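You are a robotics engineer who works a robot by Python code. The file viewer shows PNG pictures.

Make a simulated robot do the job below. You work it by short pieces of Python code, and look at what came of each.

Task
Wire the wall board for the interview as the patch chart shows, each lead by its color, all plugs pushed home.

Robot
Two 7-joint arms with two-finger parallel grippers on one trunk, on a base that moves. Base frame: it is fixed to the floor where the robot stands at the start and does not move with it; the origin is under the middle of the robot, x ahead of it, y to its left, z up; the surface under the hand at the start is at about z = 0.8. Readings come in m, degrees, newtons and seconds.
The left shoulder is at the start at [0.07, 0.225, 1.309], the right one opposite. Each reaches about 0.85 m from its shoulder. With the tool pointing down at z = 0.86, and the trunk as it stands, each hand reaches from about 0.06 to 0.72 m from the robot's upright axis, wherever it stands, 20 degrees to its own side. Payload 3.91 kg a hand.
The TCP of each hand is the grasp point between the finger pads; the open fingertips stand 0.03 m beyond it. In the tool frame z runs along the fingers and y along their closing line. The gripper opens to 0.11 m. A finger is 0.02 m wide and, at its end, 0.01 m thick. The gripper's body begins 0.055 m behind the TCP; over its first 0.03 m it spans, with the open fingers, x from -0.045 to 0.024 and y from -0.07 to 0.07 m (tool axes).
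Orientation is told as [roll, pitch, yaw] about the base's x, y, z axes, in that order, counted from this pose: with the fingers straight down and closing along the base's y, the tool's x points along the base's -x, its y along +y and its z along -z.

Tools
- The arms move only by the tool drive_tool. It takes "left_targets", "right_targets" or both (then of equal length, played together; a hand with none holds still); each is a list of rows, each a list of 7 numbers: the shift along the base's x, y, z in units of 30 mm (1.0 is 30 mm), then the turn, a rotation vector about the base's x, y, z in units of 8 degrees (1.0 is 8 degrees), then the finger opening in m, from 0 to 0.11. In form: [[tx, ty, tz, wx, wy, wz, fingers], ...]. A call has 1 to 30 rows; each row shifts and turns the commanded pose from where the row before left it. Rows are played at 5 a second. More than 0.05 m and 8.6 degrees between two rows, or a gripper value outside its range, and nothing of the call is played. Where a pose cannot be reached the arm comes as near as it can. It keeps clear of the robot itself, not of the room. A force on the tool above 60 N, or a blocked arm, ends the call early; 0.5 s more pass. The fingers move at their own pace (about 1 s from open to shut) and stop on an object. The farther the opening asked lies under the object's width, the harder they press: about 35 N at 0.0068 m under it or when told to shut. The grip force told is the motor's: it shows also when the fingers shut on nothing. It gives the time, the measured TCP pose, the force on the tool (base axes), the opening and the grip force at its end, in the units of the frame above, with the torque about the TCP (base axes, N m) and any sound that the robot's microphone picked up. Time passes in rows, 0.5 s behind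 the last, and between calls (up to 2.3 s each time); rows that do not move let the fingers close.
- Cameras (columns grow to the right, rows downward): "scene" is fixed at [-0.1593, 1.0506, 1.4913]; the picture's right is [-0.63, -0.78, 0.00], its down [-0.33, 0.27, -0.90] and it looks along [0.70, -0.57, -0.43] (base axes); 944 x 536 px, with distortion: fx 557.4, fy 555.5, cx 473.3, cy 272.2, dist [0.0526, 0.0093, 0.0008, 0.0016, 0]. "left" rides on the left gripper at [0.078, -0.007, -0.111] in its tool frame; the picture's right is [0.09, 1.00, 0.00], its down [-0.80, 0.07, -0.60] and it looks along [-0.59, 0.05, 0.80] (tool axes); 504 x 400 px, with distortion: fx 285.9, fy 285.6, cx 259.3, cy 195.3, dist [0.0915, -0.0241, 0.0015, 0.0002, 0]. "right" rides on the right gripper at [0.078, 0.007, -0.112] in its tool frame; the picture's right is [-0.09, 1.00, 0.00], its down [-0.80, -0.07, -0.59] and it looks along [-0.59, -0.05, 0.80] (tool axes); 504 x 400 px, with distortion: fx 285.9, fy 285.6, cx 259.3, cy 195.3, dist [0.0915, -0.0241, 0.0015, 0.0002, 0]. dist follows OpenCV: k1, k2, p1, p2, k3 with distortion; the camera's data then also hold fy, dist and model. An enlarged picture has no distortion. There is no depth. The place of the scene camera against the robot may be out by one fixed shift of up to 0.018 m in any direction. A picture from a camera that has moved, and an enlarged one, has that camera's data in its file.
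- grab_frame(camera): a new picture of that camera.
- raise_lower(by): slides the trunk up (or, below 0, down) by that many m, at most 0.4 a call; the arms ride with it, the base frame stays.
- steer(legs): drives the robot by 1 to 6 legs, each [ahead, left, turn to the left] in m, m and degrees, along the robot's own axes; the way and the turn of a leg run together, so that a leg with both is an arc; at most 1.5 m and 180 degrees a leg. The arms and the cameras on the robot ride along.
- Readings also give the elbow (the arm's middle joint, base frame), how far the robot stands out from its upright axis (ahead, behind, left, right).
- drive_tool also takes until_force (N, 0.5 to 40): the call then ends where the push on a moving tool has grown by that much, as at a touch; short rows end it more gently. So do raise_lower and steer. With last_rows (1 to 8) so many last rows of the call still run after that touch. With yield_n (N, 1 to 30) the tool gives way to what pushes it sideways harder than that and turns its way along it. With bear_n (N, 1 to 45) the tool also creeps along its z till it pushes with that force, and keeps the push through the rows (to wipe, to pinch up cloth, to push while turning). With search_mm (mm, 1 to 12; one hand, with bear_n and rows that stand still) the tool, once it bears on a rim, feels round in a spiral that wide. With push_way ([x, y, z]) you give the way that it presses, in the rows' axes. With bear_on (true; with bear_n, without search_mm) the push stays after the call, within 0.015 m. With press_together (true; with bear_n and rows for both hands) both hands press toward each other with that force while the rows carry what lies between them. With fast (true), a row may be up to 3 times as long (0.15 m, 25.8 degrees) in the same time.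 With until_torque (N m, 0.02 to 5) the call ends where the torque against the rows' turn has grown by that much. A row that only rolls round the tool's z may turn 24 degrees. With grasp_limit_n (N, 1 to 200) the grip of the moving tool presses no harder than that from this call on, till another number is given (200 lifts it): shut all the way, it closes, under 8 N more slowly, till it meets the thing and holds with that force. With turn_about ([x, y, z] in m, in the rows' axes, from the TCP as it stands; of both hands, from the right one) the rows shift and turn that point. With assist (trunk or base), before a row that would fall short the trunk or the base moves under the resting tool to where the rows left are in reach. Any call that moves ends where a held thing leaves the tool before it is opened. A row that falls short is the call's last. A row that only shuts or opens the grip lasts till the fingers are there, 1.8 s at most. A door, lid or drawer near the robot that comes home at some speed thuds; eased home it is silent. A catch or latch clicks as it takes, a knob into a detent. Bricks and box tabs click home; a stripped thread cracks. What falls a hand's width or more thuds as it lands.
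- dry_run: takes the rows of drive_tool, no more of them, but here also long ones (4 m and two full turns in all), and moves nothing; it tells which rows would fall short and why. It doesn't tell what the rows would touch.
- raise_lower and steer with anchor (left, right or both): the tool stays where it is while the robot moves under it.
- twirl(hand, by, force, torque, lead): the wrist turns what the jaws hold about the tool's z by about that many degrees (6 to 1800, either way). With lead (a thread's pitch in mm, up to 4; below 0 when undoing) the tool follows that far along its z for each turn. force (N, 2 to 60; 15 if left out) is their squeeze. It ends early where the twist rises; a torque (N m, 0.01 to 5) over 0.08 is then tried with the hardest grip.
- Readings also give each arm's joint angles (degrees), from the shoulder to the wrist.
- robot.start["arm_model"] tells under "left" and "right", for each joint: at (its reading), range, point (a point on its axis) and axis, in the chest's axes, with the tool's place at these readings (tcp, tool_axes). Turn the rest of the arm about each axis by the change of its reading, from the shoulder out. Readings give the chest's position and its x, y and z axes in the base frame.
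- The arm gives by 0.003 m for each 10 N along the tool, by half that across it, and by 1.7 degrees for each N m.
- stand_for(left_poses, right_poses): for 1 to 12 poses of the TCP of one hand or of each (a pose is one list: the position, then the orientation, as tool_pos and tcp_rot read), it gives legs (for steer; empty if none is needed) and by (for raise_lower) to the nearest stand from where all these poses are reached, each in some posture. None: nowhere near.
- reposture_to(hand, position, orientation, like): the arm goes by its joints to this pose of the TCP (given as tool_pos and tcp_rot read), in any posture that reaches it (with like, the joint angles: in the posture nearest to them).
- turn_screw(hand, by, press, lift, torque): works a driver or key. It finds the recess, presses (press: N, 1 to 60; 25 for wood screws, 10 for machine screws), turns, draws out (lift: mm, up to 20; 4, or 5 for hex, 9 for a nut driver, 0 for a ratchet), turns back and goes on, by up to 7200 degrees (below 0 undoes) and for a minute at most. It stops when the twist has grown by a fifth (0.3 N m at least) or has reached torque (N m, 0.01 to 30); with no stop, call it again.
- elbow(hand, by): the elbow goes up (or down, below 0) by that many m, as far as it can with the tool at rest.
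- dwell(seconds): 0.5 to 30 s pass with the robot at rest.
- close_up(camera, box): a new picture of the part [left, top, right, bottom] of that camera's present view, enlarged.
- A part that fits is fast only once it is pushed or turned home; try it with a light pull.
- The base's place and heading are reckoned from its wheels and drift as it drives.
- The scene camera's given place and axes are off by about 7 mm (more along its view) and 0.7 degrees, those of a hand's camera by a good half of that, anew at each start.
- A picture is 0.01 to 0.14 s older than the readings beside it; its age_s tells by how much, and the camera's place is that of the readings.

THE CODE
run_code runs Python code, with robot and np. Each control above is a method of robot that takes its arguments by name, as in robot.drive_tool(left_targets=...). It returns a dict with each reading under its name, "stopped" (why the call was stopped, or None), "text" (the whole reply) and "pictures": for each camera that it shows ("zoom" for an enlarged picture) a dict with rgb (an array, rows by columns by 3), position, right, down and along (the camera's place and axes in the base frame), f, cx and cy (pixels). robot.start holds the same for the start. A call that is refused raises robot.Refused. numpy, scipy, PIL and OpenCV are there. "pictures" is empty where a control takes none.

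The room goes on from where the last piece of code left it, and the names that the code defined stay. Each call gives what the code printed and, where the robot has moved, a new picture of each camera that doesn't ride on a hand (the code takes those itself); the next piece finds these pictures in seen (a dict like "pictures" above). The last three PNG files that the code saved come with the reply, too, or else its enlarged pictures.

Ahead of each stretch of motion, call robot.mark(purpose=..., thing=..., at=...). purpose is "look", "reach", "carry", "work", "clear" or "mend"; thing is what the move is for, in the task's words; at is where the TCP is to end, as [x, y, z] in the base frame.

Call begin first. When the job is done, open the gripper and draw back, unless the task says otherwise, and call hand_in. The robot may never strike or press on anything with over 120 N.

Request:
begin()

```text
The code runs in /workdir/runs/start0.
time_s: 0.0
left_tool_pos: [0.3011, 0.3282, 1.3263]
left_tcp_rot: [-0.1, 0.1, -0.1]
left_contact_force: [0.2, 0.5, 0.0]
left_moment: [-0.01, 0.01, -0.02]
left_grip_width: 0.1101
left_gripper_force: 0.1
left_joint angles: [20.2, 144.9, 12.3, 123.6, -83.9, 62.8, 123.1]
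left_elbow: [0.0024, 0.3946, 1.5466]
right_tool_pos: [0.4439, 0.0317, 1.2589]
right_tcp_rot: [-0.1, 0.0, 0.0]
right_contact_force: [0.2, -0.4, -0.2]
right_moment: [-0.01, 0.0, -0.01]
right_grip_width: 0.11
right_gripper_force: 0.2
right_joint angles: [133.7, 4.1, -104.9, 85.0, -83.7, 44.1, 167.5]
right_elbow: [0.2895, -0.2278, 1.5126]
trunk travel left (down, up): [-0.804, 0.136]
robot x, y, heading: [-0.003, 0.0014, -0.0]
stands out: [0.491, 0.265, 0.473, 0.29]
chest position: [0.0041, 0.0023, 1.3096]
chest axes: [[1.0, 0.0, -0.0029], [0.0, 1.0, -0.0015], [0.0029, 0.0015, 1.0]]
at 0 s; pictures: scene
```

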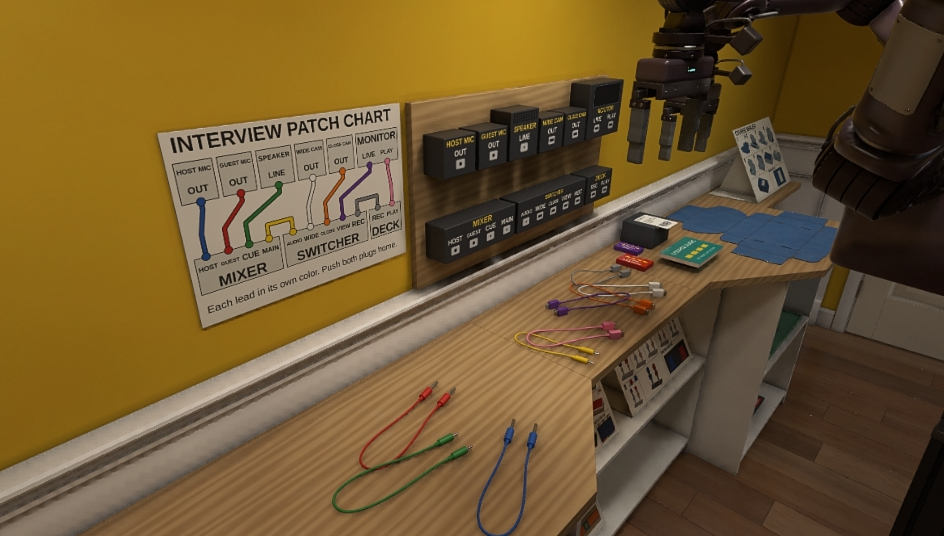

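```python
import json
from PIL import Image
def save(p,name):
    Image.fromarray(np.asarray(p['rgb']).astype('uint8')).save(name)
print(robot.start.keys())
print({k:v for k,v in robot.start['pictures']['scene'].items() if k!='rgb'})
r=robot.close_up(camera='scene',box=[150,90,420,335]); save(r['pictures']['zoom'],'a.png'); print(r['text'])
print({k:(v if k!='rgb' else v.shape) for k,v in r['pictures']['zoom'].items()})
r=robot.close_up(camera='scene',box=[400,65,640,295]); save(r['pictures']['zoom'],'b.png')
r=robot.close_up(camera='scene',box=[500,230,700,380]); save(r['pictures']['zoom'],'c.png')
print(robot.start['arm_model'])
```

```text
dict_keys(['stopped', 'text', 'time_s', 'left_tool_pos', 'left_tcp_rot', 'left_contact_force', 'left_moment', 'left_grip_width', 'left_gripper_force', 'left_joint angles', 'left_elbow', 'right_tool_pos', 'right_tcp_rot', 'right_contact_force', 'right_moment', 'right_grip_width', 'right_gripper_force', 'right_joint angles', 'right_elbow', 'trunk travel left (down, up)', 'robot x, y, heading', 'stands out', 'chest position', 'chest axes', 'pictures', 'arm_model'])
{'position': array([-0.1593,  1.0506,  1.4913]), 'right': array([-0.6277, -0.7785,  0.    ]), 'down': array([-0.3341,  0.2694, -0.9032]), 'along': array([ 0.7031, -0.5669, -0.4292]), 'f': 557.4, 'cx': 473.3, 'cy': 272.2, 'fy': 555.5, 'dist': array([0.0526, 0.0093, 0.0008, 0.0016, 0.    ]), 'model': 'radial', 'age_s': 0.033}
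2.19 times; it has an f, cx and cy of its own
{'position': array([-0.1593,  1.0506,  1.4913]), 'right': array([-0.6277, -0.7785,  0.    ]), 'down': array([-0.3341,  0.2694, -0.9032]), 'along': array([ 0.7031, -0.5669, -0.4292]), 'f': 1219.9, 'cx': 878.4, 'cy': 398.0, 'age_s': 0.033, 'rgb': (536, 944, 3)}
{'left': {'at': [20.2, 144.87, 12.35, 123.58, -83.89, 62.78, 123.12], 'range': [[-66.0, 170.0], [-23.0, 147.0], [-147.0, 147.0], [2.0, 144.0], [-84.0, 84.0], [-115.0, 115.0], [-172.0, 172.0]], 'point': [[0.0662, 0.1531, 0.0006], [0.0662, 0.2231, 0.0007], [0.0406, 0.2747, 0.0698], [-0.0017, 0.3918, 0.2401], [0.2553, 0.2672, 0.245], [0.2919, 0.3232, 0.211], [0.2922, 0.3233, 0.156]], 'axis': [[0.0, -1.0, -0.0015], [0.9375, -0.0005, 0.3481], [0.2847, -0.5743, -0.7676], [0.3961, 0.7996, -0.4513], [-0.2456, -0.3813, -0.8912], [-0.8375, 0.5464, -0.0029], [-0.0048, -0.002, 1.0]], 'slides': [False, False, False, False, False, False, False], 'tcp': [0.2928, 0.3235, 0.021], 'tool_axes': [[-1.0, -0.0001, -0.0048], [-0.0001, 1.0, 0.002], [0.0048, 0.002, -1.0]]}, 'right': {'at': [133.66, 4.15, -104.94, 85.02, -83.68, 44.15, 167.48], 'range': [[-66.0, 170.0], [-23.0, 147.0], [-147.0, 147.0], [2.0, 144.0], [-84.0, 84.0], [-115.0, 115.0], [-172.0, 172.0]], 'point': [[0.0662, -0.1569, 0.0002], [0.0662, -0.2269, 0.0], [0.131, -0.2335, 0.0622], [0.2867, -0.2297, 0.2045], [0.3834, 0.039, 0.1969], [0.4347, 0.0278, 0.1433], [0.435, 0.0279, 0.0883]], 'axis': [[0.0, -1.0, -0.0015], [0.6924, 0.0011, -0.7215], [0.7196, -0.0734, 0.6905], [-0.6556, 0.256, 0.7104], [0.697, -0.1568, 0.6997], [0.2167, 0.9762, 0.003], [0.005, 0.002, -1.0]], 'slides': [False, False, False, False, False, False, False], 'tcp': [0.4356, 0.0282, -0.0467], 'tool_axes': [[-1.0, 0.0, -0.005], [0.0, 1.0, 0.002], [0.005, 0.002, -1.0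]]}}
at 0 s; pictures: a.png, b.png, c.png
```

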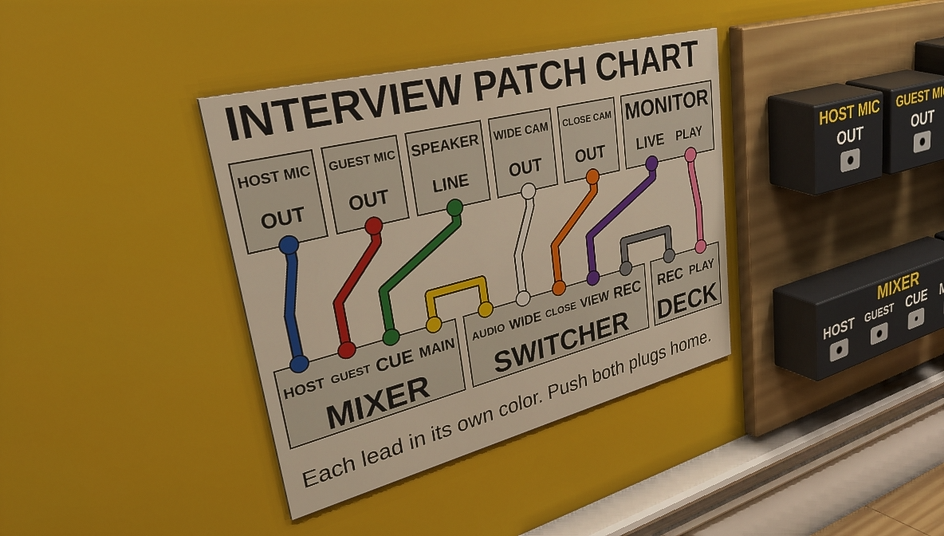

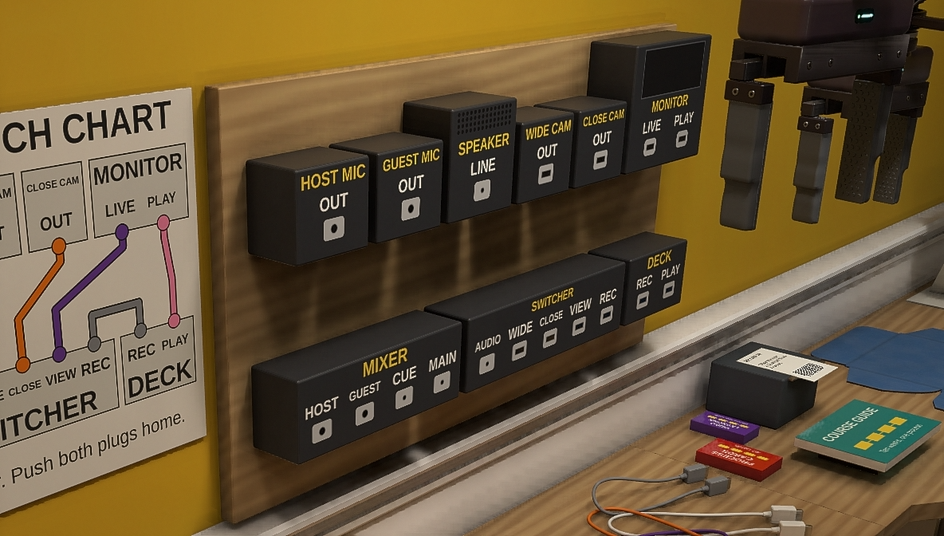

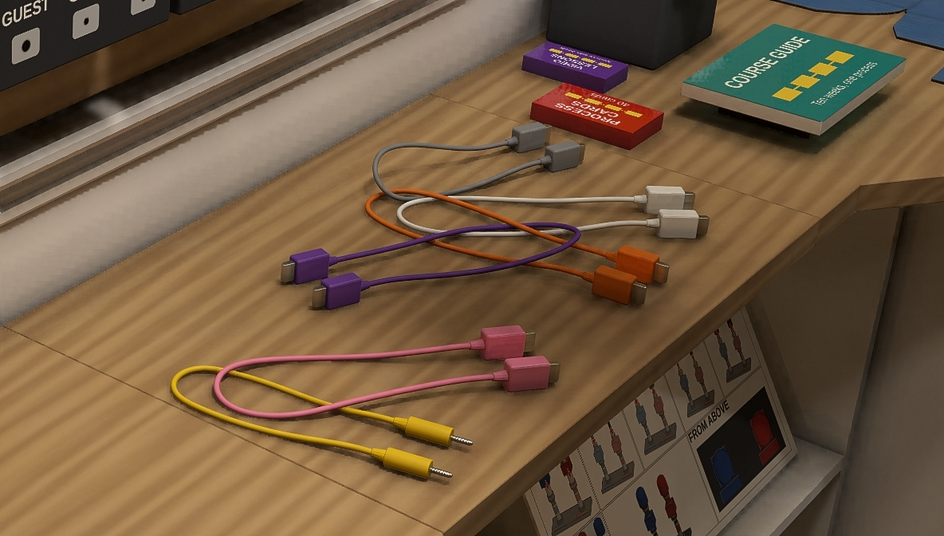

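```python
r=robot.close_up(camera='scene',box=[320,370,560,536]); save(r['pictures']['zoom'],'a.png')
for h,n in(('left','b.png'),('right','c.png')):
    r=robot.grab_frame(camera=h); p=r['pictures'][h]; save(p,n); print({k:v for k,v in p.items() if k!='rgb'})
```

```text
{'position': array([0.2231, 0.3217, 1.4379]), 'right': array([-8.88e-02,  9.96e-01,  6.00e-04]), 'down': array([0.8022, 0.0711, 0.5928]), 'along': array([ 0.5905,  0.0532, -0.8054]), 'f': 285.9, 'cx': 259.3, 'cy': 195.3, 'fy': 285.6, 'dist': array([ 0.0915, -0.0241,  0.0015,  0.0002,  0.    ]), 'model': 'radial', 'age_s': 0.029}
{'position': array([0.3654, 0.0385, 1.3702]), 'right': array([ 8.780e-02,  9.961e-01, -4.000e-04]), 'down': array([ 0.8012, -0.0703,  0.5943]), 'along': array([ 0.592 , -0.0525, -0.8043]), 'f': 285.9, 'cx': 259.3, 'cy': 195.3, 'fy': 285.6, 'dist': array([ 0.0915, -0.0241,  0.0015,  0.0002,  0.    ]), 'model': 'radial', 'age_s': 0.046}
at 0 s; pictures: a.png, b.png, c.png
```

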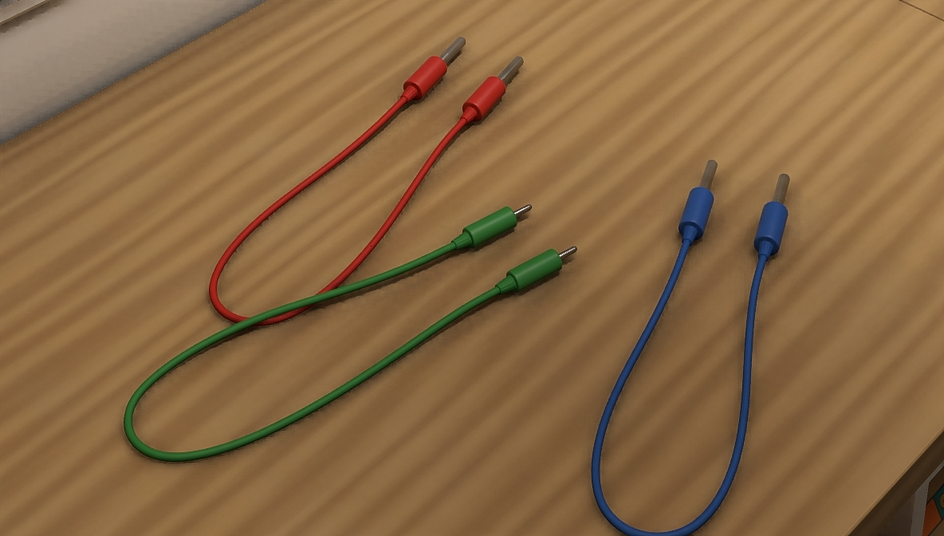

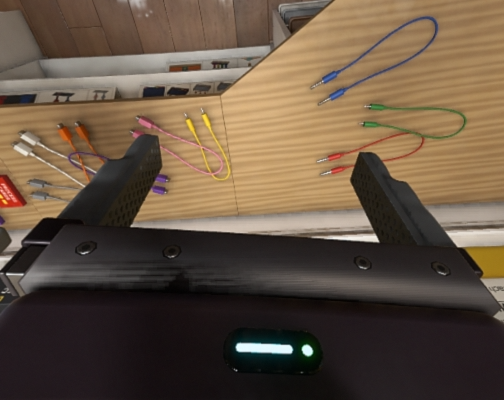

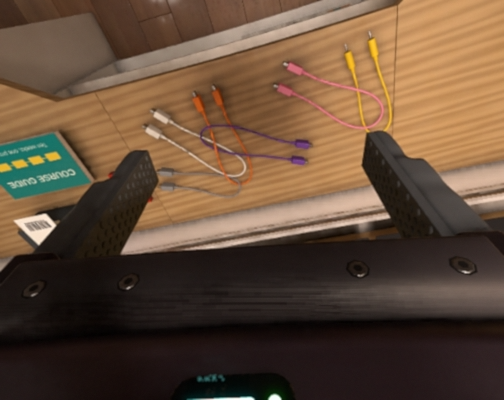

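```python
import cv2
from scipy.spatial.transform import Rotation as Rot
np.set_printoptions(precision=4,suppress=True,linewidth=160)
def ray(p,u,v):
    if 'dist' in p and p.get('dist') is not None:
        K=np.array([[p['f'],0,p['cx']],[0,p.get('fy',p['f']),p['cy']],[0,0,1]])
        x,y=cv2.undistortPoints(np.array([[[u,v]]],float),K,np.array(p['dist'],float))[0,0]
    else:
        x,y=(u-p['cx'])/p['f'],(v-p['cy'])/p['f']
    d=x*np.array(p['right'])+y*np.array(p['down'])+np.array(p['along'])
    return np.array(p['position'],float),d/np.linalg.norm(d)
def proj(p,P):
    d=np.array(P,float)-p['position']
    c=np.array([d@p['right'],d@p['down'],d@p['along']])
    if 'dist' in p and p.get('dist') is not None:
        K=np.array([[p['f'],0,p['cx']],[0,p.get('fy',p['f']),p['cy']],[0,0,1]])
        return cv2.projectPoints(c[None],np.zeros(3),np.zeros(3),K,np.array(p['dist'],float))[0].ravel()
    return np.array([p['cx']+p['f']*c[0]/c[2],p['cy']+p['f']*c[1]/c[2]])
def onplane(p,u,v,ax,val):
    o,d=ray(p,u,v); return o+d*(val-o[ax])/d[ax]
def tri(obs):
    A=np.zeros((3,3));b=np.zeros(3);rs=[]
    for p,u,v in obs:
        o,d=ray(p,u,v);M=np.eye(3)-np.outer(d,d);A+=M;b+=M@o;rs.append((o,M))
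    P=np.linalg.solve(A,b)
    return P,[round(float(np.linalg.norm(M@(P-o))),4) for o,M in rs]
def zoom(cam,box,name=None):
    p=robot.close_up(camera=cam,box=[int(round(b)) for b in box])['pictures']['zoom']
    if name: save(p,name)
    return p
Z={}
Z['L1']=zoom('left',[290,0,490,190],'a.png')
Z['R1']=zoom('right',[120,50,330,210],'b.png')
Z['R2']=zoom('right',[260,15,420,175],'c.png')
Z['S1']=zoom('scene',[320,370,560,536])
Z['S2']=zoom('scene',[500,230,700,380])
Z['SB']=zoom('scene',[400,65,640,295])
Z['SC']=zoom('scene',[150,90,420,335])
```

```text
at 0 s; pictures: a.png, b.png, c.png
```

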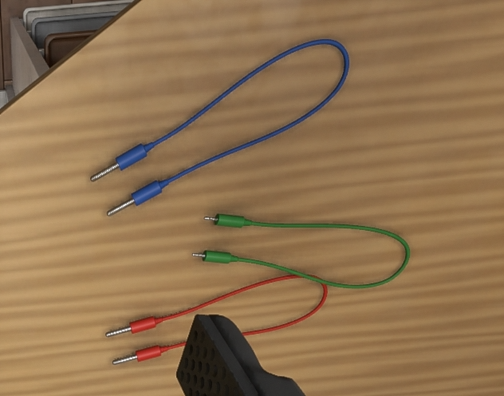

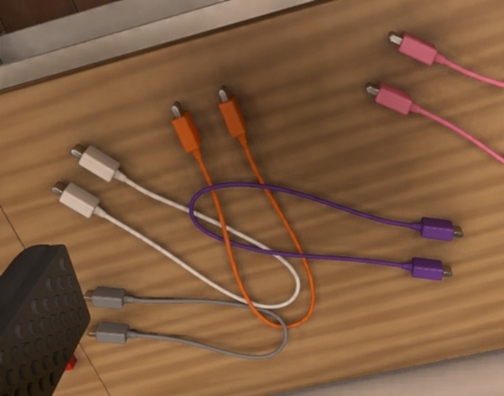

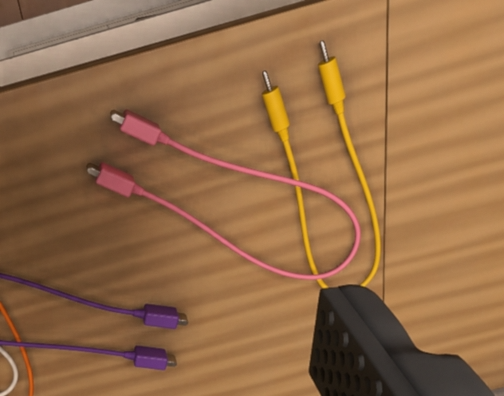

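```python
pts={
'blueA tip':[(Z['S1'],785,175),(Z['L1'],91,180)],
'blueA body':[(Z['S1'],772,227),(Z['L1'],131,156)],
'blueB tip':[(Z['S1'],713,161),(Z['L1'],108,214)],
'blueB body':[(Z['S1'],696,212),(Z['L1'],147,192)],
'greenA tip':[(Z['S1'],577,249),(Z['L1'],204,219)],
'greenA body':[(Z['S1'],535,270),(Z['L1'],231,221)],
'greenB tip':[(Z['S1'],531,207),(Z['L1'],192,255)],
'greenB body':[(Z['S1'],490,227),(Z['L1'],218,257)],
'redA tip':[(Z['S1'],521,58),(Z['L1'],106,335)],
'redA body':[(Z['S1'],484,98),(Z['L1'],143,324)],
'redB tip':[(Z['S1'],463,39),(Z['L1'],112,362)],
'redB body':[(Z['S1'],425,77),(Z['L1'],149,353)],
'yelA tip':[(Z['S2'],452,476),(Z['R2'],323,41)],
'yelA body':[(Z['S2'],408,464),(Z['R2'],332,82)],
'yelB tip':[(Z['S2'],473,443),(Z['R2'],265,71)],
'yelB body':[(Z['S2'],429,432),(Z['R2'],276,110)],
'pinkA body':[(Z['S2'],526,373),(Z['R2'],141,128)],
'pinkB body':[(Z['S2'],503,342),(Z['R2'],116,180)],
'purA':[(Z['S2'],342,290),(Z['R1'],437,229)],
'purB':[(Z['S2'],310,266),(Z['R1'],427,268)],
'orA':[(Z['S2'],614,284),(Z['R1'],232,118)],
'orB':[(Z['S2'],636,264),(Z['R1'],186,133)],
'whA':[(Z['S2'],678,223),(Z['R1'],99,162)],
'whB':[(Z['S2'],665,198),(Z['R1'],79,199)],
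'grA':[(Z['S2'],562,156),(Z['R1'],109,297)],
'grB':[(Z['S2'],528,137),(Z['R1'],112,333)],
}
for k,v in pts.items(): print(k,*tri(v))
zoom('scene',[585,310,635,345],'a.png')
zoom('scene',[535,105,625,145],'b.png')
zoom('scene',[510,175,615,225],'c.png');
```

```text
blueA tip [0.3998 0.4494 0.7943] [0.0014, 0.0014]
blueA body [0.3734 0.4849 0.7947] [0.0018, 0.0018]
blueB tip [0.4328 0.474  0.7954] [0.0018, 0.0018]
blueB body [0.4072 0.5096 0.7953] [0.0023, 0.0023]
greenA tip [0.4293 0.5772 0.7928] [0.0011, 0.0011]
greenA body [0.4285 0.6058 0.7951] [0.0016, 0.0016]
greenB tip [0.4703 0.5764 0.7927] [0.0016, 0.0016]
greenB body [0.4694 0.605  0.795 ] [0.0019, 0.0019]
redA tip [0.577  0.5021 0.7957] [0.002, 0.002]
redA body [0.5591 0.5429 0.7957] [0.0026, 0.0026]
redB tip [0.6153 0.5181 0.7946] [0.0027, 0.0027]
redB body [0.5972 0.5596 0.7964] [0.0024, 0.0024]
yelA tip [0.4568 0.22   0.7973] [0.0016, 0.0016]
yelA body [0.4834 0.2299 0.7963] [0.0012, 0.0012]
yelB tip [0.4723 0.1816 0.7969] [0.0016, 0.0016]
yelB body [0.499  0.192  0.7956] [0.0014, 0.0014]
pinkA body [0.5019 0.093  0.7991] [0.0014, 0.0014]
pinkB body [0.5375 0.073  0.7988] [0.0009, 0.0009]
purA [0.6543 0.1068 0.8003] [0.0002, 0.0002]
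purB [0.6941 0.0976 0.7995] [0.0002, 0.0002]
orA [ 0.5435 -0.0599  0.794 ] [0.0015, 0.0015]
orB [ 0.5534 -0.1006  0.7921] [0.0018, 0.0018]
whA [ 0.5719 -0.1801  0.7923] [0.0022, 0.0022]
whB [ 0.603  -0.2074  0.7928] [0.0019, 0.0019]
grA [ 0.7052 -0.2108  0.7905] [0.0005, 0.0005]
grB [ 0.7473 -0.2201  0.7898] [0.0001, 0.0001]
at 0 s; pictures: a.png, b.png, c.png
```

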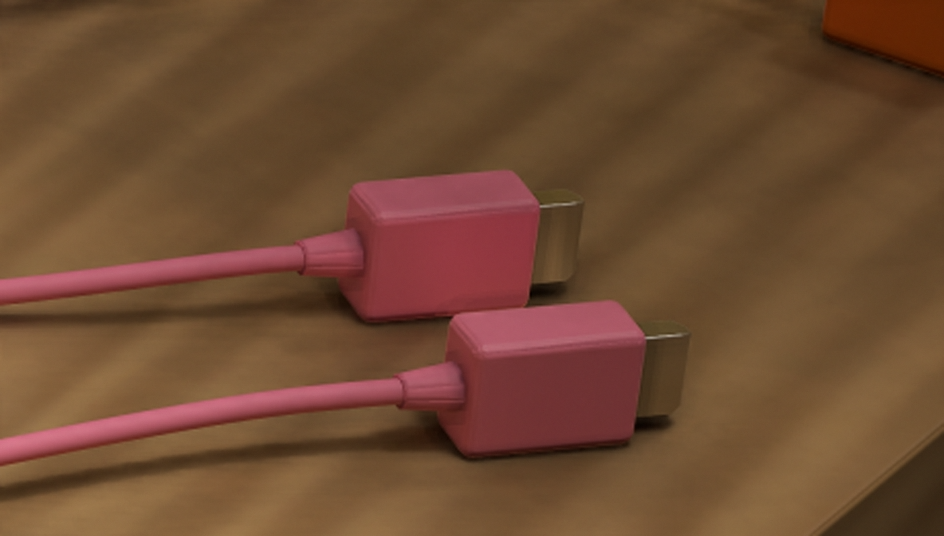

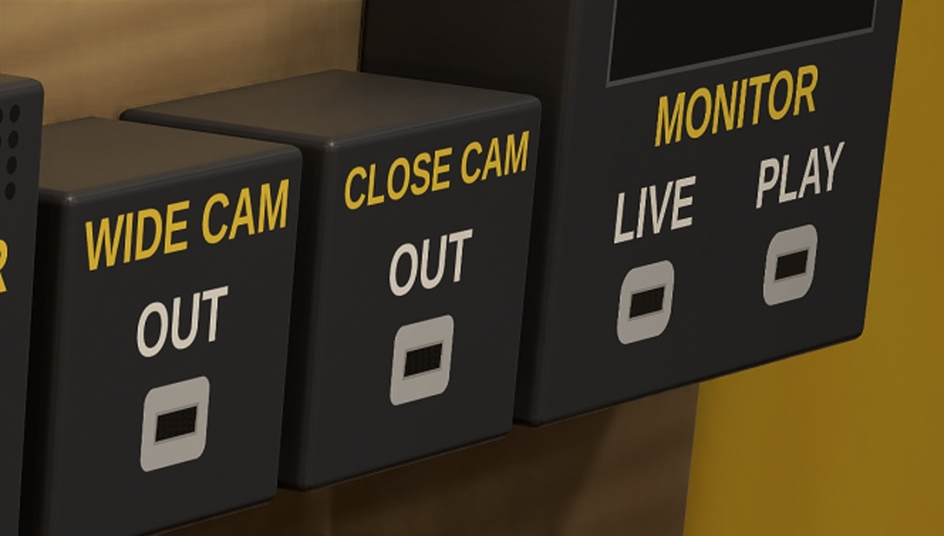

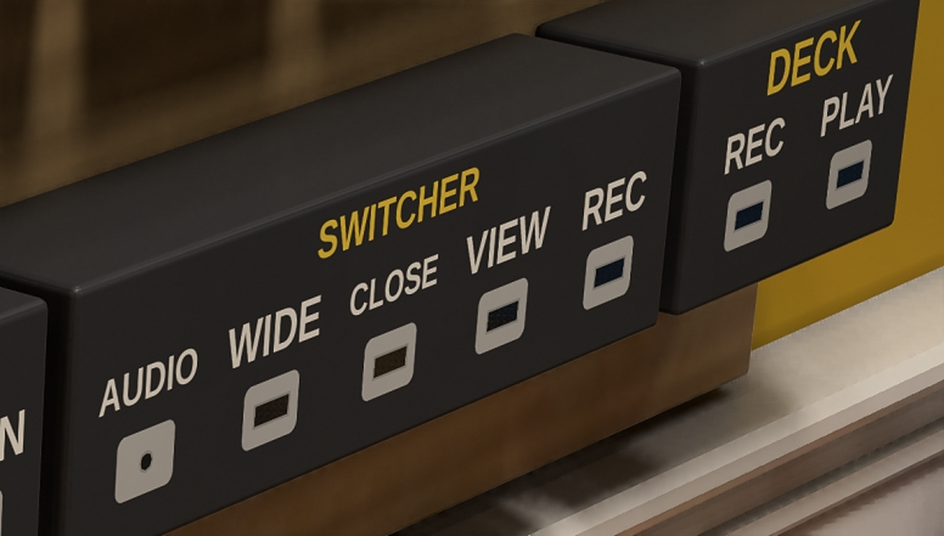

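```python
S=robot.grab_frame(camera='scene')['pictures']['scene']
L0=robot.grab_frame(camera='left')['pictures']['left']
R0=robot.grab_frame(camera='right')['pictures']['right']
for uv in [(100,530),(300,408),(475,316),(560,269),(610,243),(587,380),(598,510),(709,283),(832,263)]:
    print(uv,onplane(S,*uv,2,0.788))
for uv in [(235,216),(310,211),(222,95),(335,0),(0,107)]:
    print('L',uv,onplane(L0,*uv,2,0.788))
for uv in [(140,231),(380,192),(397,3),(60,98)]:
    print('R',uv,onplane(R0,*uv,2,0.788))
Z['L2']=zoom('left',[400,200,504,300],'a.png')
Z['L3']=zoom('left',[0,200,104,300],'b.png')
Z['S3']=zoom('scene',[380,220,560,340],'c.png')
```

```text
(100, 530) [0.6507 1.0998 0.788 ]
(300, 408) [0.726  0.7672 0.788 ]
(475, 316) [0.7892 0.2803 0.788 ]
(560, 269) [ 0.8486 -0.0928  0.788 ]
(610, 243) [ 0.8856 -0.3696  0.788 ]
(587, 380) [0.4365 0.2666 0.788 ]
(598, 510) [0.2085 0.5085 0.788 ]
(709, 283) [ 0.5249 -0.347   0.788 ]
(832, 263) [ 0.3747 -0.7488  0.788 ]
L (235, 216) [0.7823 0.2994 0.788 ]
L (310, 211) [0.7434 0.5177 0.788 ]
L (222, 95) [0.4307 0.2574 0.788 ]
L (335, 0) [0.2441 0.4631 0.788 ]
L (0, 107) [ 0.5091 -0.2234  0.788 ]
R (140, 231) [ 0.8864 -0.3359  0.788 ]
R (380, 192) [0.8097 0.2986 0.788 ]
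R (397, 3) [0.4223 0.2597 0.788 ]
R (60, 98) [ 0.5232 -0.3671  0.788 ]
at 0 s; pictures: a.png, b.png, c.png
```

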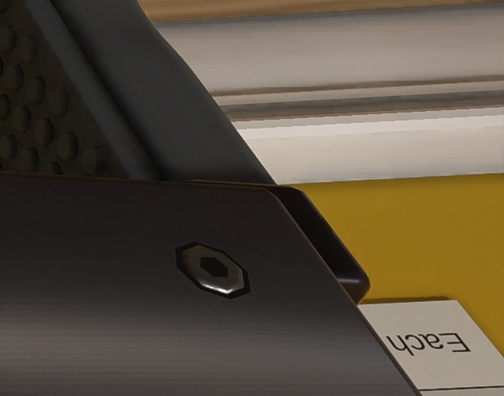

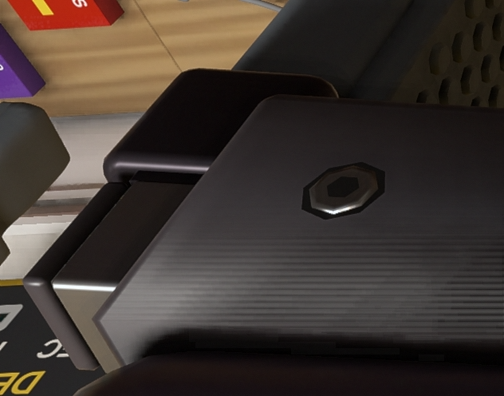

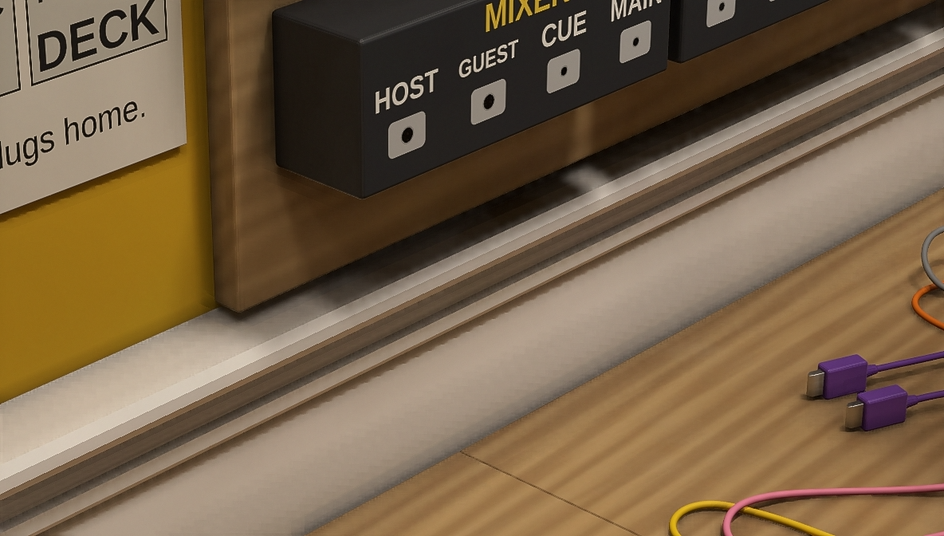

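```python
P,e=tri([(Z['L2'],457,300),(Z['SC'],292,519)]); print('chart corner',P,e)
# wall direction from horizontal lines in scene
def hdir(p,a,b):
    o,d1=ray(p,*a);o,d2=ray(p,*b);n=np.cross(d1,d2);d=np.cross(n,[0,0,1]);d/=np.linalg.norm(d)
    return d*np.sign(d[1])
for p,a,b in [(Z['SC'],(292,519),(730,354)),(Z['SC'],(198,98),(715,29)),(Z['SB'],(321,432),(668,289)),(Z['SB'],(333,228),(682,139)),(Z['S3'],(305,533),(943,189)),(Z['SB'],(218,86),(677,25))]:
    d=hdir(p,a,b);print(d,np.degrees(np.arctan2(-d[0],d[1])))
def onpl(p,u,v,P0,n):
    o,d=ray(p,u,v);return o+d*((P0-o)@n)/(d@n)
th=np.radians(8.5);nw=np.array([np.cos(th),np.sin(th),0]);tw=np.array([-np.sin(th),np.cos(th),0])
print('wall d',P@nw)
Pw=P+nw*0.002
def step(p,uv0,uv1,P0):
    A=onpl(p,*uv0,P0,nw);B=onpl(p,*uv1,A,tw);return A,B
A,B=step(Z['S3'],(215,303),(238,314),Pw);print(A,B,A@nw,B@nw)
A2,B2=step(Z['S3'],(276,163),(362,197),B);print(A2,B2,A2@nw,B2@nw)
sock={'HOSTMIC':(333.5,228),'GUESTMIC':(410.5,208.5),'SPK':(482,189.5),'WCAM':(545.5,173.5),'CCAM':(600,160),'LIVE':(649.5,147),'MPLAY':(681.5,139),
'HOST':(321.5,431.5),'GUEST':(364.5,413),'CUE':(404,397),'MAIN':(442,382),'AUDIO':(487,363.5),'WIDE':(519,350),'CLOSE':(549.5,338),'VIEW':(578,326),'SREC':(607,314.5),'DREC':(642.5,300),'DPLAY':(668,289.5)}
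for k,uv in sock.items():
    Q=onpl(Z['SB'],*uv,B2,nw);print(k,Q,round(Q@tw,4))
```

```text
chart corner [0.7038 0.9017 1.0248] [0.0051, 0.0051]
[-0.1357  0.9907  0.    ] 7.799554387865576
[-0.0833  0.9965  0.    ] 4.77966527177554
[-0.1441  0.9896  0.    ] 8.285312199500968
[-0.1217  0.9926  0.    ] 6.989055571877639
[-0.1413  0.99    0.    ] 8.12164428312876
[-0.0774  0.997   0.    ] 4.4396479423961965
wall d 0.8293700070232026
[0.7699 0.4728 0.9371] [0.7534 0.4704 0.9369] 0.8313700070232026 0.8146379950392442
[0.7576 0.4419 1.0079] [0.6994 0.4332 1.0081] 0.8146379950392443 0.7557845010234744
HOSTMIC [0.7065 0.3856 1.2117] 0.277
GUESTMIC [0.7213 0.2866 1.2106] 0.1769
SPK [0.7368 0.1834 1.2104] 0.0725
WCAM [0.7521 0.0808 1.2092] -0.0313
CCAM [ 0.7667 -0.0169  1.2079] -0.1301
LIVE [ 0.7813 -0.1145  1.2073] -0.2287
MPLAY [ 0.7915 -0.1828  1.2065] -0.2978
HOST [0.7039 0.4037 1.0296] 0.2952
GUEST [0.7123 0.3471 1.0303] 0.238
CUE [0.7206 0.2919 1.0299] 0.1822
MAIN [0.729  0.2354 1.0291] 0.125
AUDIO [0.7397 0.1639 1.0289] 0.0527
WIDE [0.7478 0.1097 1.0291] -0.002
CLOSE [0.7559 0.0552 1.0283] -0.0572
VIEW [0.7639 0.0016 1.0285] -0.1114
SREC [ 0.7725 -0.056   1.0278] -0.1695
DREC [ 0.7837 -0.1307  1.0275] -0.2451
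DPLAY [ 0.7922 -0.1876  1.0273] -0.3026
at 0 s; pictures: none, as the robot has not moved
```

```python
import os; print(os.cpu_count())
AM=robot.start['arm_model']
R_DOWN=np.diag([-1.,1,-1])
def rpy2R(rpy): return Rot.from_euler('xyz',rpy,degrees=True).as_matrix()@R_DOWN
def R2rpy(R): return Rot.from_matrix(R@R_DOWN.T).as_euler('xyz',degrees=True)
def rv(v): return Rot.from_rotvec(v).as_matrix()
def rod(a,t):
    K=np.array([[0,-a[2],a[1]],[a[2],0,-a[0]],[-a[1],a[0],0]]);return np.eye(3)+np.sin(t)*K+(1-np.cos(t))*K@K
ARM={h:dict(at=np.radians(AM[h]['at']),lim=np.radians(AM[h]['range']),pt=np.array(AM[h]['point']),ax=np.array([np.array(a)/np.linalg.norm(a) for a in AM[h]['axis']]),tcp=np.array(AM[h]['tcp']),R=np.array(AM[h]['tool_axes']).T) for h in('left','right')}
def fk(h,q):
    A=ARM[h];R=np.eye(3);t=np.zeros(3);P=[];W=[]
    for i in range(7):
        P.append(R@A['pt'][i]+t);W.append(R@A['ax'][i])
        Ri=rod(A['ax'][i],q[i]-A['at'][i]);t=t+R@(A['pt'][i]-Ri@A['pt'][i]);R=R@Ri
    return R@A['tcp']+t,R@A['R'],np.array(P),np.array(W)
for h in ARM:
    p,R,P,W=fk(h,np.zeros(7));print(h,p,'\n',R,'\n',P,'\n',W)
def tracelen(p,uvs,z=0.79):
    Q=np.array([onplane(p,*uv,2,z) for uv in uvs]);return np.linalg.norm(np.diff(Q,axis=0),axis=1).sum()
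print('blue',tracelen(Z['L1'],[(145,148),(190,122),(240,81),(290,52),(325,41),(343,48),(347,65),(335,92),(300,120),(250,142),(200,163),(161,184)]))
print('green',tracelen(Z['L1'],[(244,222),(300,226),(370,228),(400,236),(408,256),(398,276),(370,286),(325,283),(280,269),(231,258)]))
print('pink',tracelen(Z['R2'],[(160,137),(210,161),(260,173),(320,190),(350,212),(359,240),(345,266),(315,277),(270,268),(225,244),(180,211),(134,188)]))
print('purple',tracelen(Z['R1'],[(420,227),(360,215),(300,195),(250,185),(210,187),(191,208),(205,232),(250,248),(310,256),(412,266)]))
print('gray',tracelen(Z['R1'],[(125,298),(180,300),(240,303),(275,315),(287,337),(270,355),(235,354),(180,340),(128,334)]))
zoom('right',[270,55,315,100],'a.png');zoom('scene',[630,275,675,320],'b.png');zoom('scene',[540,292,580,320],'c.png');
```

```text
2
left [ 0.0687  0.2244 -0.8493] 
 [[-1.      0.      0.003 ]
 [-0.      1.      0.0016]
 [-0.003   0.0016 -1.    ]] 
 [[ 0.0662  0.1531  0.0006]
 [ 0.0662  0.2231  0.0007]
 [ 0.0665  0.2233 -0.0893]
 [ 0.0871  0.2236 -0.2992]
 [ 0.068   0.2241 -0.5842]
 [ 0.0682  0.2242 -0.6593]
 [ 0.0683  0.2243 -0.7143]] 
 [[ 0.     -1.     -0.0015]
 [ 1.      0.      0.003 ]
 [-0.003  -0.0015  1.    ]
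 [-0.     -1.     -0.0015]
 [ 1.     -0.      0.003 ]
 [-0.0001 -1.     -0.0016]
 [-0.003  -0.0016  1.    ]]
right [ 0.0684 -0.2256 -0.8499] 
 [[-1.      0.0002  0.0028]
 [ 0.0002  1.      0.0015]
 [-0.0028  0.0015 -1.    ]] 
 [[ 0.0662 -0.1569  0.0002]
 [ 0.0661 -0.2269  0.0002]
 [ 0.0664 -0.2268 -0.0899]
 [ 0.0869 -0.2264 -0.2999]
 [ 0.0678 -0.226  -0.5849]
 [ 0.068  -0.2259 -0.6599]
 [ 0.0681 -0.2258 -0.7149]] 
 [[ 0.     -1.     -0.0015]
 [-1.      0.     -0.0028]
 [ 0.0028  0.0015 -1.    ]
 [-0.0001 -1.     -0.0015]
 [-1.      0.0001 -0.0028]
 [-0.0002 -1.     -0.0016]
 [ 0.0028  0.0015 -1.    ]]
blue 0.4104949262504674
green 0.42862296519483956
pink 0.41984011948395294
purple 0.4435206711123904
gray 0.35313042433974406
at 0 s; pictures: a.png, b.png, c.png
```

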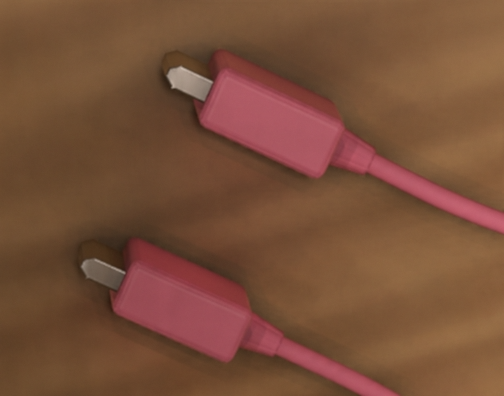

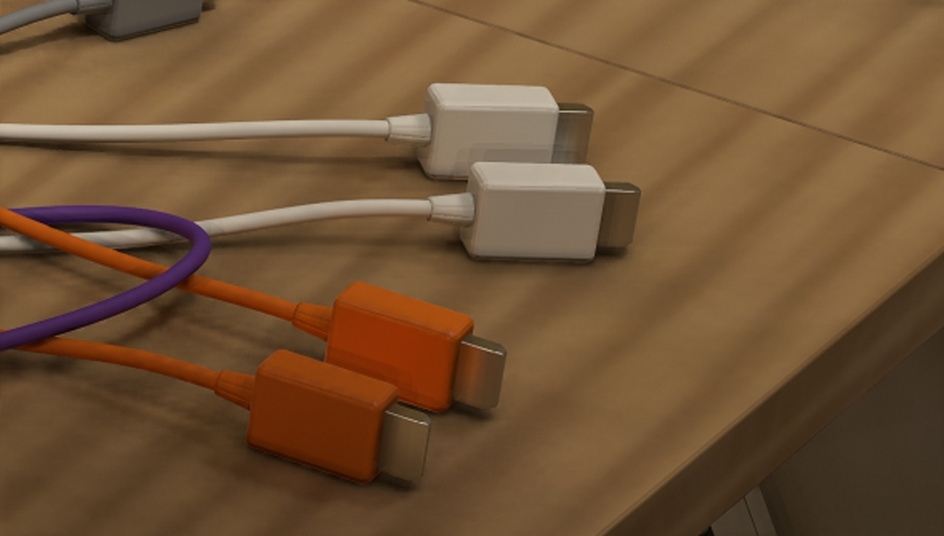

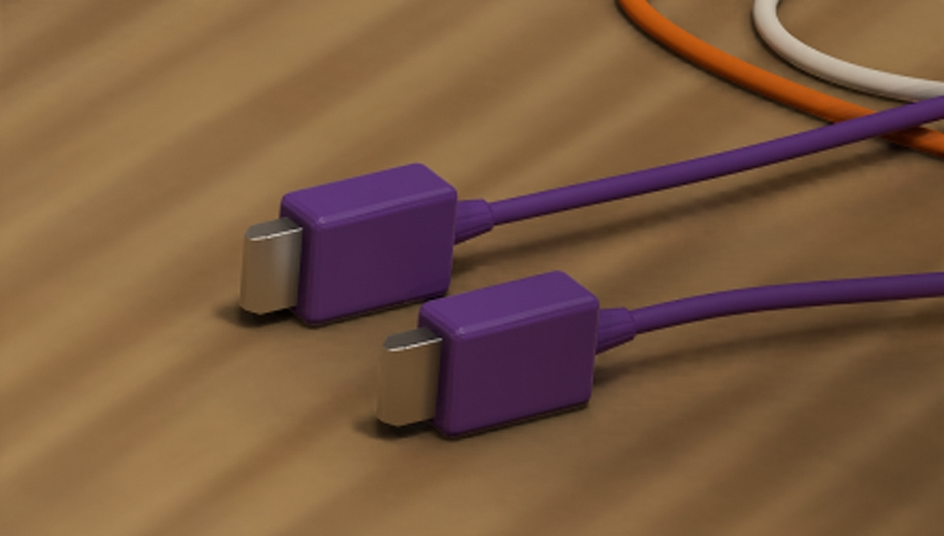

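```python
import time
def ik(h,p,R,q0,iters=80,null=True):
    A=ARM[h];q=q0.copy();lo,hi=A['lim'].T;mid=(lo+hi)/2;half=(hi-lo)/2
    for it in range(iters):
        pp,RR,P,W=fk(h,q)
        e=np.r_[p-pp,0.2*Rot.from_matrix(R@RR.T).as_rotvec()]
        J=np.vstack([np.cross(W,pp-P).T,0.2*W.T])
        Ji=J.T@np.linalg.inv(J@J.T+1e-4*np.eye(6))
        dq=Ji@e
        if null and it<iters-10:
            s=(q-mid)/half;dq+=(np.eye(7)-Ji@J)@(-0.25*s**5)
        n=np.abs(dq).max()
        if n>0.4:dq*=0.4/n
        q=np.clip(q+dq,lo,hi)
        if n<2e-4:break
    pp,RR,P,W=fk(h,q)
    return q,np.linalg.norm(p-pp)+0.2*np.linalg.norm(Rot.from_matrix(R@RR.T).as_rotvec())
def margin(h,q):
    lo,hi=ARM[h]['lim'].T;return np.degrees(np.minimum(q-lo,hi-q).min())
def tochest(p,R,st):
    bx,by,hd,hz=st;Rz=rv([0,0,np.radians(hd)])
    return Rz.T@(p-np.array([bx,by,hz])),Rz.T@R
SEEDS=np.radians([[30,30,0,90,0,0,0],[40,80,0,90,-30,30,60],[90,30,-60,70,-40,0,90],[10,10,30,90,0,-30,-60],[60,60,-30,40,0,-60,-120],[60,60,-30,40,0,60,140]])
def best(h,p,R,st):
    pc,Rc=tochest(p,R,st);out=[]
    for s in SEEDS:
        q,e=ik(h,pc,Rc,s,50)
        if e<0.002: out.append((margin(h,q),np.degrees(q).round()))
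    return max(out,key=lambda a:a[0]) if out else None
def toolR(d,u,al):
    a=np.radians(al);z=np.sin(a)*d-np.cos(a)*u;x=-np.cos(a)*d-np.sin(a)*u
    return np.c_[x,np.cross(z,x),z]
UP=np.array([0,0,1.])
def ydir(yaw): return np.array([np.cos(np.radians(yaw)),np.sin(np.radians(yaw)),0])
def sideu(phi): return np.cos(np.radians(phi))*UP+np.sin(np.radians(phi))*tw
SK={k:onpl(Z['SB'],*uv,B2,nw) for k,uv in sock.items()}
PL={'blue':([.39,.497,.795],-53),'green':([.45,.605,.795],-89),'red':([.578,.551,.795],-66),'yellow':([.49,.21,.795],-159),'pink':([.52,.083,.798],-118),'purple':([.674,.10,.798],80),'orange':([.548,-.08,.798],-160),'white':([.587,-.19,.798],-128),'gray':([.726,-.215,.798],-95)}
t0=time.time()
for st in [(0.1,0,0,1.25)]:
  for al in (30,40):
    print('stand',st,'alpha',al)
    for k,(c,yw) in PL.items():
        R=toolR(ydir(yw),UP,al);p=np.array(c)-0.022*R[:,2]
        print(k,'L',best('left',p,R,st),'R',best('right',p,R,st))
print(time.time()-t0)
```

```text
stand (0.1, 0, 0, 1.25) alpha 30
blue L (np.float64(45.78541684832488), array([ 21., 101., -80.,  95., -12.,  30.,  42.])) R None
green L (np.float64(15.871043977049611), array([  67.,   60., -131.,   27.,  -53.,   72.,  -18.])) R None
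red L (np.float64(26.987277893585183), array([  67.,   56., -110.,   29.,  -51.,   56.,   11.])) R None
yellow L (np.float64(12.527464209285823), array([  81.,   36., -117.,   78.,  -71.,   26.,  -29.])) R None
pink L (np.float64(29.315161630286745), array([  73.,   38., -104.,   87.,  -55.,   17.,   21.])) R None
purple L (np.float64(15.70080337788077), array([ 39.,  -2., -51.,  54.,  20., -99., 100.])) R (np.float64(25.487533471755484), array([ 66.,   2., -88.,  46., -51.,   3.,  48.]))
orange L (np.float64(4.896247410311584), array([  81.,  -18., -137.,   37.,  -54.,   57.,   -2.])) R (np.float64(5.120318862890131), array([  83.,  -12., -142.,   43.,  -76.,   49.,  -59.]))
white L None R None
gray L None R (np.float64(22.23589940574627), array([ 48.,   0., -37.,  36.,   9., -93., 109.]))
stand (0.1, 0, 0, 1.25) alpha 40
blue L (np.float64(48.4150902660592), array([ 15.,  99., -82.,  88.,   5.,  41.,  47.])) R None
green L (np.float64(14.82577035344637), array([  52.,   60., -129.,   17.,    5.,   92.,   31.])) R None
red L (np.float64(22.484918305664724), array([  62.,   56., -116.,   24.,  -27.,   73.,   29.])) R None
yellow L (np.float64(10.663070865656593), array([  82.,   27., -126.,   65.,  -73.,   44.,  -37.])) R None
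pink L (np.float64(31.789640986591806), array([  71.,   38., -104.,   81.,  -52.,   28.,   16.])) R None
purple L (np.float64(14.192750614533471), array([  44.,   -4.,  -61.,   46.,   20., -101.,  105.])) R (np.float64(31.767475656964344), array([ 62.,   9., -85.,  51., -43.,   7.,  44.]))
orange L (np.float64(1.8069771034285864), array([  53.,  -21.,   20.,   11.,  -46., -100.,  -98.])) R None
white L None R (np.float64(0.15337611284536778), array([ 76., -23., 130.,  33.,  71.,  66.,  29.]))
gray L None R (np.float64(15.766520639556687), array([ 55.,  -7., -46.,  18.,   8., -90., 114.]))
8.826674699783325
at 0 s; pictures: none, as the robot has not moved
```

```python
def fmt(b): return '   -- ' if b is None else '%3d %s'%(b[0],b[1].astype(int).tolist())
def insp(s,phi,al,g=0.02):
    R=toolR(nw,sideu(phi),al);return s-nw*g-0.022*R[:,2],R
for st in [(0.12,0.05,0,1.3),(0.15,-0.25,0,1.3)]:
    print('stand',st)
    for k in ['HOSTMIC','HOST','SPK','MAIN','WCAM','WIDE','VIEW','LIVE','DREC','MPLAY']:
        for phi in (0,90,-90):
            p,R=insp(SK[k],phi,35)
            print(k,phi,'L',fmt(best('left',p,R,st)),' R',fmt(best('right',p,R,st)))
st=(0.15,-0.25,0,1.25)
for k,(c,yw) in PL.items():
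    R=toolR(ydir(yw),UP,35);p=np.array(c)-0.022*R[:,2]
    print(k,'L',fmt(best('left',p,R,st)),'R',fmt(best('right',p,R,st)))
```

```text
stand (0.12, 0.05, 0, 1.3)
HOSTMIC 0 L  21 [-27, 125, 37, 109, -62, 4, 145]  R    -- 
HOSTMIC 90 L  27 [5, 50, 22, 97, -56, 27, 138]  R    -- 
HOSTMIC -90 L   5 [26, -17, -13, 100, 79, 3, -130]  R  13 [103, -10, -126, 71, 24, -19, -155]
HOST 0 L  23 [15, 3, 9, 110, 38, -91, -38]  R    -- 
HOST 90 L  45 [-1, 53, 0, 79, -38, 45, 124]  R    -- 
HOST -90 L   9 [14, -14, -8, 82, 74, 9, -100]  R   6 [40, -17, -60, 47, -6, 10, 116]
SPK 0 L   5 [124, 30, -106, 97, -78, -5, 165]  R   5 [114, -9, -95, 62, -78, -6, 154]
SPK 90 L  33 [17, 28, 3, 110, -50, -3, 137]  R    -- 
SPK -90 L    --   R  29 [36, 7, -26, 92, -43, -11, 127]
MAIN 0 L  23 [19, 12, -22, 108, 27, -92, 5]  R   6 [54, -16, -50, 62, -47, -79, 91]
MAIN 90 L  50 [3, 37, -7, 93, -33, 22, 121]  R    -- 
MAIN -90 L    --   R  28 [30, 5, -43, 72, -24, 8, 112]
WCAM 0 L   3 [121, 11, -104, 82, -80, -3, 169]  R   8 [116, 10, -98, 80, -75, -5, 153]
WCAM 90 L  36 [21, 13, -7, 108, -46, -17, 127]  R    -- 
WCAM -90 L    --   R  32 [35, 17, -17, 94, -51, -1, 131]
WIDE 0 L  21 [34, 8, -44, 95, 36, -93, 15]  R  16 [34, -7, -43, 86, 27, -86, 9]
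WIDE 90 L  50 [11, 27, -22, 93, -24, 9, 118]  R    -- 
WIDE -90 L    --   R  40 [27, 18, -32, 77, -36, 15, 114]
VIEW 0 L  18 [46, -5, -40, 76, -39, -90, 86]  R  21 [26, -2, -26, 95, 13, -86, 5]
VIEW 90 L  38 [18, 15, -32, 86, -17, 2, 113]  R   2 [67, -3, -104, 59, -12, -113, 37]
VIEW -90 L    --   R  41 [28, 28, -27, 74, -43, 25, 116]
LIVE 0 L    --   R  12 [115, 39, -98, 90, -72, -5, 133]
LIVE 90 L  23 [36, 1, -37, 89, -16, -22, 119]  R   0 [33, -22, -28, 80, 82, -3, -119]
LIVE -90 L    --   R  27 [40, 41, -15, 81, -57, 27, 133]
DREC 0 L    --   R  20 [73, 44, -73, 91, -63, -30, 115]
DREC 90 L  23 [30, 0, -46, 68, -4, 2, 111]  R   7 [74, 17, -114, 75, 4, -108, 28]
DREC -90 L    --   R  35 [37, 39, -32, 59, -49, 44, 114]
MPLAY 0 L    --   R  12 [113, 47, -97, 88, -71, -3, 123]
MPLAY 90 L  17 [105, -1, -129, 76, 21, -30, -152]  R   7 [32, -14, -24, 86, 77, -9, -120]
MPLAY -90 L    --   R  26 [46, 48, -22, 70, -58, 39, 130]
stand (0.15, -0.25, 0, 1.3)
HOSTMIC 0 L  29 [-9, 114, 5, 73, -55, 22, 99]  R    -- 
HOSTMIC 90 L  14 [77, 68, -83, 16, -20, 99, 154]  R    -- 
HOSTMIC -90 L  32 [-34, 99, 15, 103, 0, -80, 20]  R    -- 
HOST 0 L  32 [57, 85, -60, 69, -51, 4, 83]  R    -- 
HOST 90 L    --   R    -- 
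HOST -90 L  36 [9, 18, 12, 79, 47, -13, -81]  R    -- 
SPK 0 L  25 [-17, 118, 24, 101, -59, 7, 129]  R    -- 
SPK 90 L  25 [9, 62, 18, 78, -58, 43, 133]  R    -- 
SPK -90 L  12 [25, -7, -4, 103, 72, -9, -128]  R    -- 
MAIN 0 L  30 [57, 83, -61, 96, -53, -15, 105]  R    -- 
MAIN 90 L  37 [25, 63, -27, 46, -47, 70, 115]  R    -- 
MAIN -90 L  20 [11, 0, 0, 85, 63, -3, -96]  R    -- 
WCAM 0 L  19 [-31, 127, 40, 105, -61, 3, 145]  R    -- 
WCAM 90 L  27 [10, 49, 19, 94, -57, 26, 137]  R    -- 
WCAM -90 L   5 [28, -17, -12, 95, 79, 3, -128]  R  13 [101, -10, -126, 68, 25, -16, -155]
WIDE 0 L  24 [18, 2, 10, 107, 37, -90, -39]  R    -- 
WIDE 90 L  42 [5, 52, -2, 74, -41, 45, 121]  R    -- 
WIDE -90 L   9 [16, -13, -7, 78, 73, 8, -99]  R   3 [44, -20, -59, 40, -6, 13, 116]
VIEW 0 L  25 [15, 6, -3, 109, 2, -90, 9]  R    -- 
VIEW 90 L  48 [5, 44, -6, 86, -35, 31, 123]  R    -- 
VIEW -90 L    --   R  19 [35, -3, -49, 61, -18, 9, 113]
LIVE 0 L   6 [122, 29, -105, 94, -78, -6, 162]  R   5 [112, -11, -93, 57, -78, -8, 150]
LIVE 90 L  33 [19, 28, 2, 107, -50, -3, 135]  R    -- 
LIVE -90 L    --   R  29 [38, 6, -27, 88, -42, -9, 126]
DREC 0 L  23 [29, 10, -35, 98, 36, -91, 7]  R  15 [56, -7, -48, 66, -62, -74, 102]
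DREC 90 L  53 [10, 30, -15, 91, -31, 15, 118]  R    -- 
DREC -90 L    --   R  33 [30, 11, -37, 72, -32, 12, 112]
MPLAY 0 L   5 [120, 17, -104, 84, -79, -5, 165]  R   9 [55, -13, -37, 82, 26, -105, 7]
MPLAY 90 L  37 [22, 20, -5, 106, -46, -11, 131]  R    -- 
MPLAY -90 L    --   R  35 [37, 13, -21, 90, -49, -4, 129]
blue L    --  R    -- 
green L    --  R    -- 
red L    --  R    -- 
yellow L   1 [80, 49, -128, 53, -82, 36, -72] R    -- 
pink L  15 [69, 65, -101, 78, -68, 31, -17] R    -- 
purple L  19 [18, 29, -28, 84, -8, -95, 109] R    -- 
orange L  12 [82, 26, -121, 70, -71, 36, -29] R    -- 
white L  22 [73, 28, -103, 72, -61, 27, 7] R    -- 
gray L  34 [72, 18, -100, 50, -50, 28, 31] R    --
at 0 s; pictures: none, as the robot has not moved
```

```python
def pick(c,yw,al=35,roll=0):
    d=ydir(yw);u=rv(d*np.radians(roll))@UP
    R=toolR(d,u,al);return np.array(c)-0.026*R[:,2],R
jobs=[('pinkA','left',*pick([.502,.093,.798],-118)),('DPLAY','left',*insp(SK['DPLAY'],90,35)),('pinkB','right',*pick([.56,.03,.798],124)),('MPLAY','right',*insp(SK['MPLAY'],-90,35)),
('grayA','left',*pick([.747,-.22,.798],-92,35,12)),('purA','left',*pick([.694,.098,.798],80)),('purB','left',*pick([.654,.107,.798],100)),('LIVE','left',*insp(SK['LIVE'],90,35)),
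('orA','left',*pick([.5435,-.06,.798],-160)),('whB','left',*pick([.603,-.207,.798],-125)),('whA','left',*pick([.572,-.18,.798],-128)),('WCAM','left',*insp(SK['WCAM'],90,35))]
print([j[0] for j in jobs], jobs[4][3])
for st in [(0.12,-0.2,0,1.25),(0.12,-0.2,0,1.31),(0.12,-0.25,0,1.28),(0.14,-0.15,-15,1.28),(0.14,-0.22,-15,1.28),(0.14,-0.2,8.5,1.28),(0.16,-0.2,0,1.28)]:
    print(st,[ (lambda b: None if b is None else int(b[0]))(best(h,p,R,st)) for n,h,p,R in jobs])
```

```text
['pinkA', 'DPLAY', 'pinkB', 'MPLAY', 'grayA', 'purA', 'purB', 'LIVE', 'orA', 'whB', 'whA', 'WCAM'] [[ 0.1478  0.9776  0.1502]
 [ 0.8145 -0.0341 -0.5792]
 [-0.561   0.2079 -0.8013]]
(0.12, -0.2, 0, 1.25) [17, 40, None, 28, 35, 19, 9, 30, 12, 28, 29, 25]
(0.12, -0.2, 0, 1.31) [21, 41, None, 32, 24, 31, 19, 37, 13, 28, 23, 29]
(0.12, -0.25, 0, 1.28) [17, 45, None, 33, 38, 27, 16, 31, 11, 22, 22, 26]
(0.14, -0.15, -15, 1.28) [31, 43, None, 30, 48, 16, 6, 25, 16, 33, 32, 24]
(0.14, -0.22, -15, 1.28) [29, 41, None, 25, 49, 21, 11, 26, 13, 32, 33, 23]
(0.14, -0.2, 8.5, 1.28) [18, 35, 16, 30, 17, 28, 14, 34, 13, 19, 22, 26]
(0.16, -0.2, 0, 1.28) [20, 45, 3, 30, 40, 20, 10, 32, 14, 30, 30, 27]
at 0 s; pictures: none, as the robot has not moved
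```

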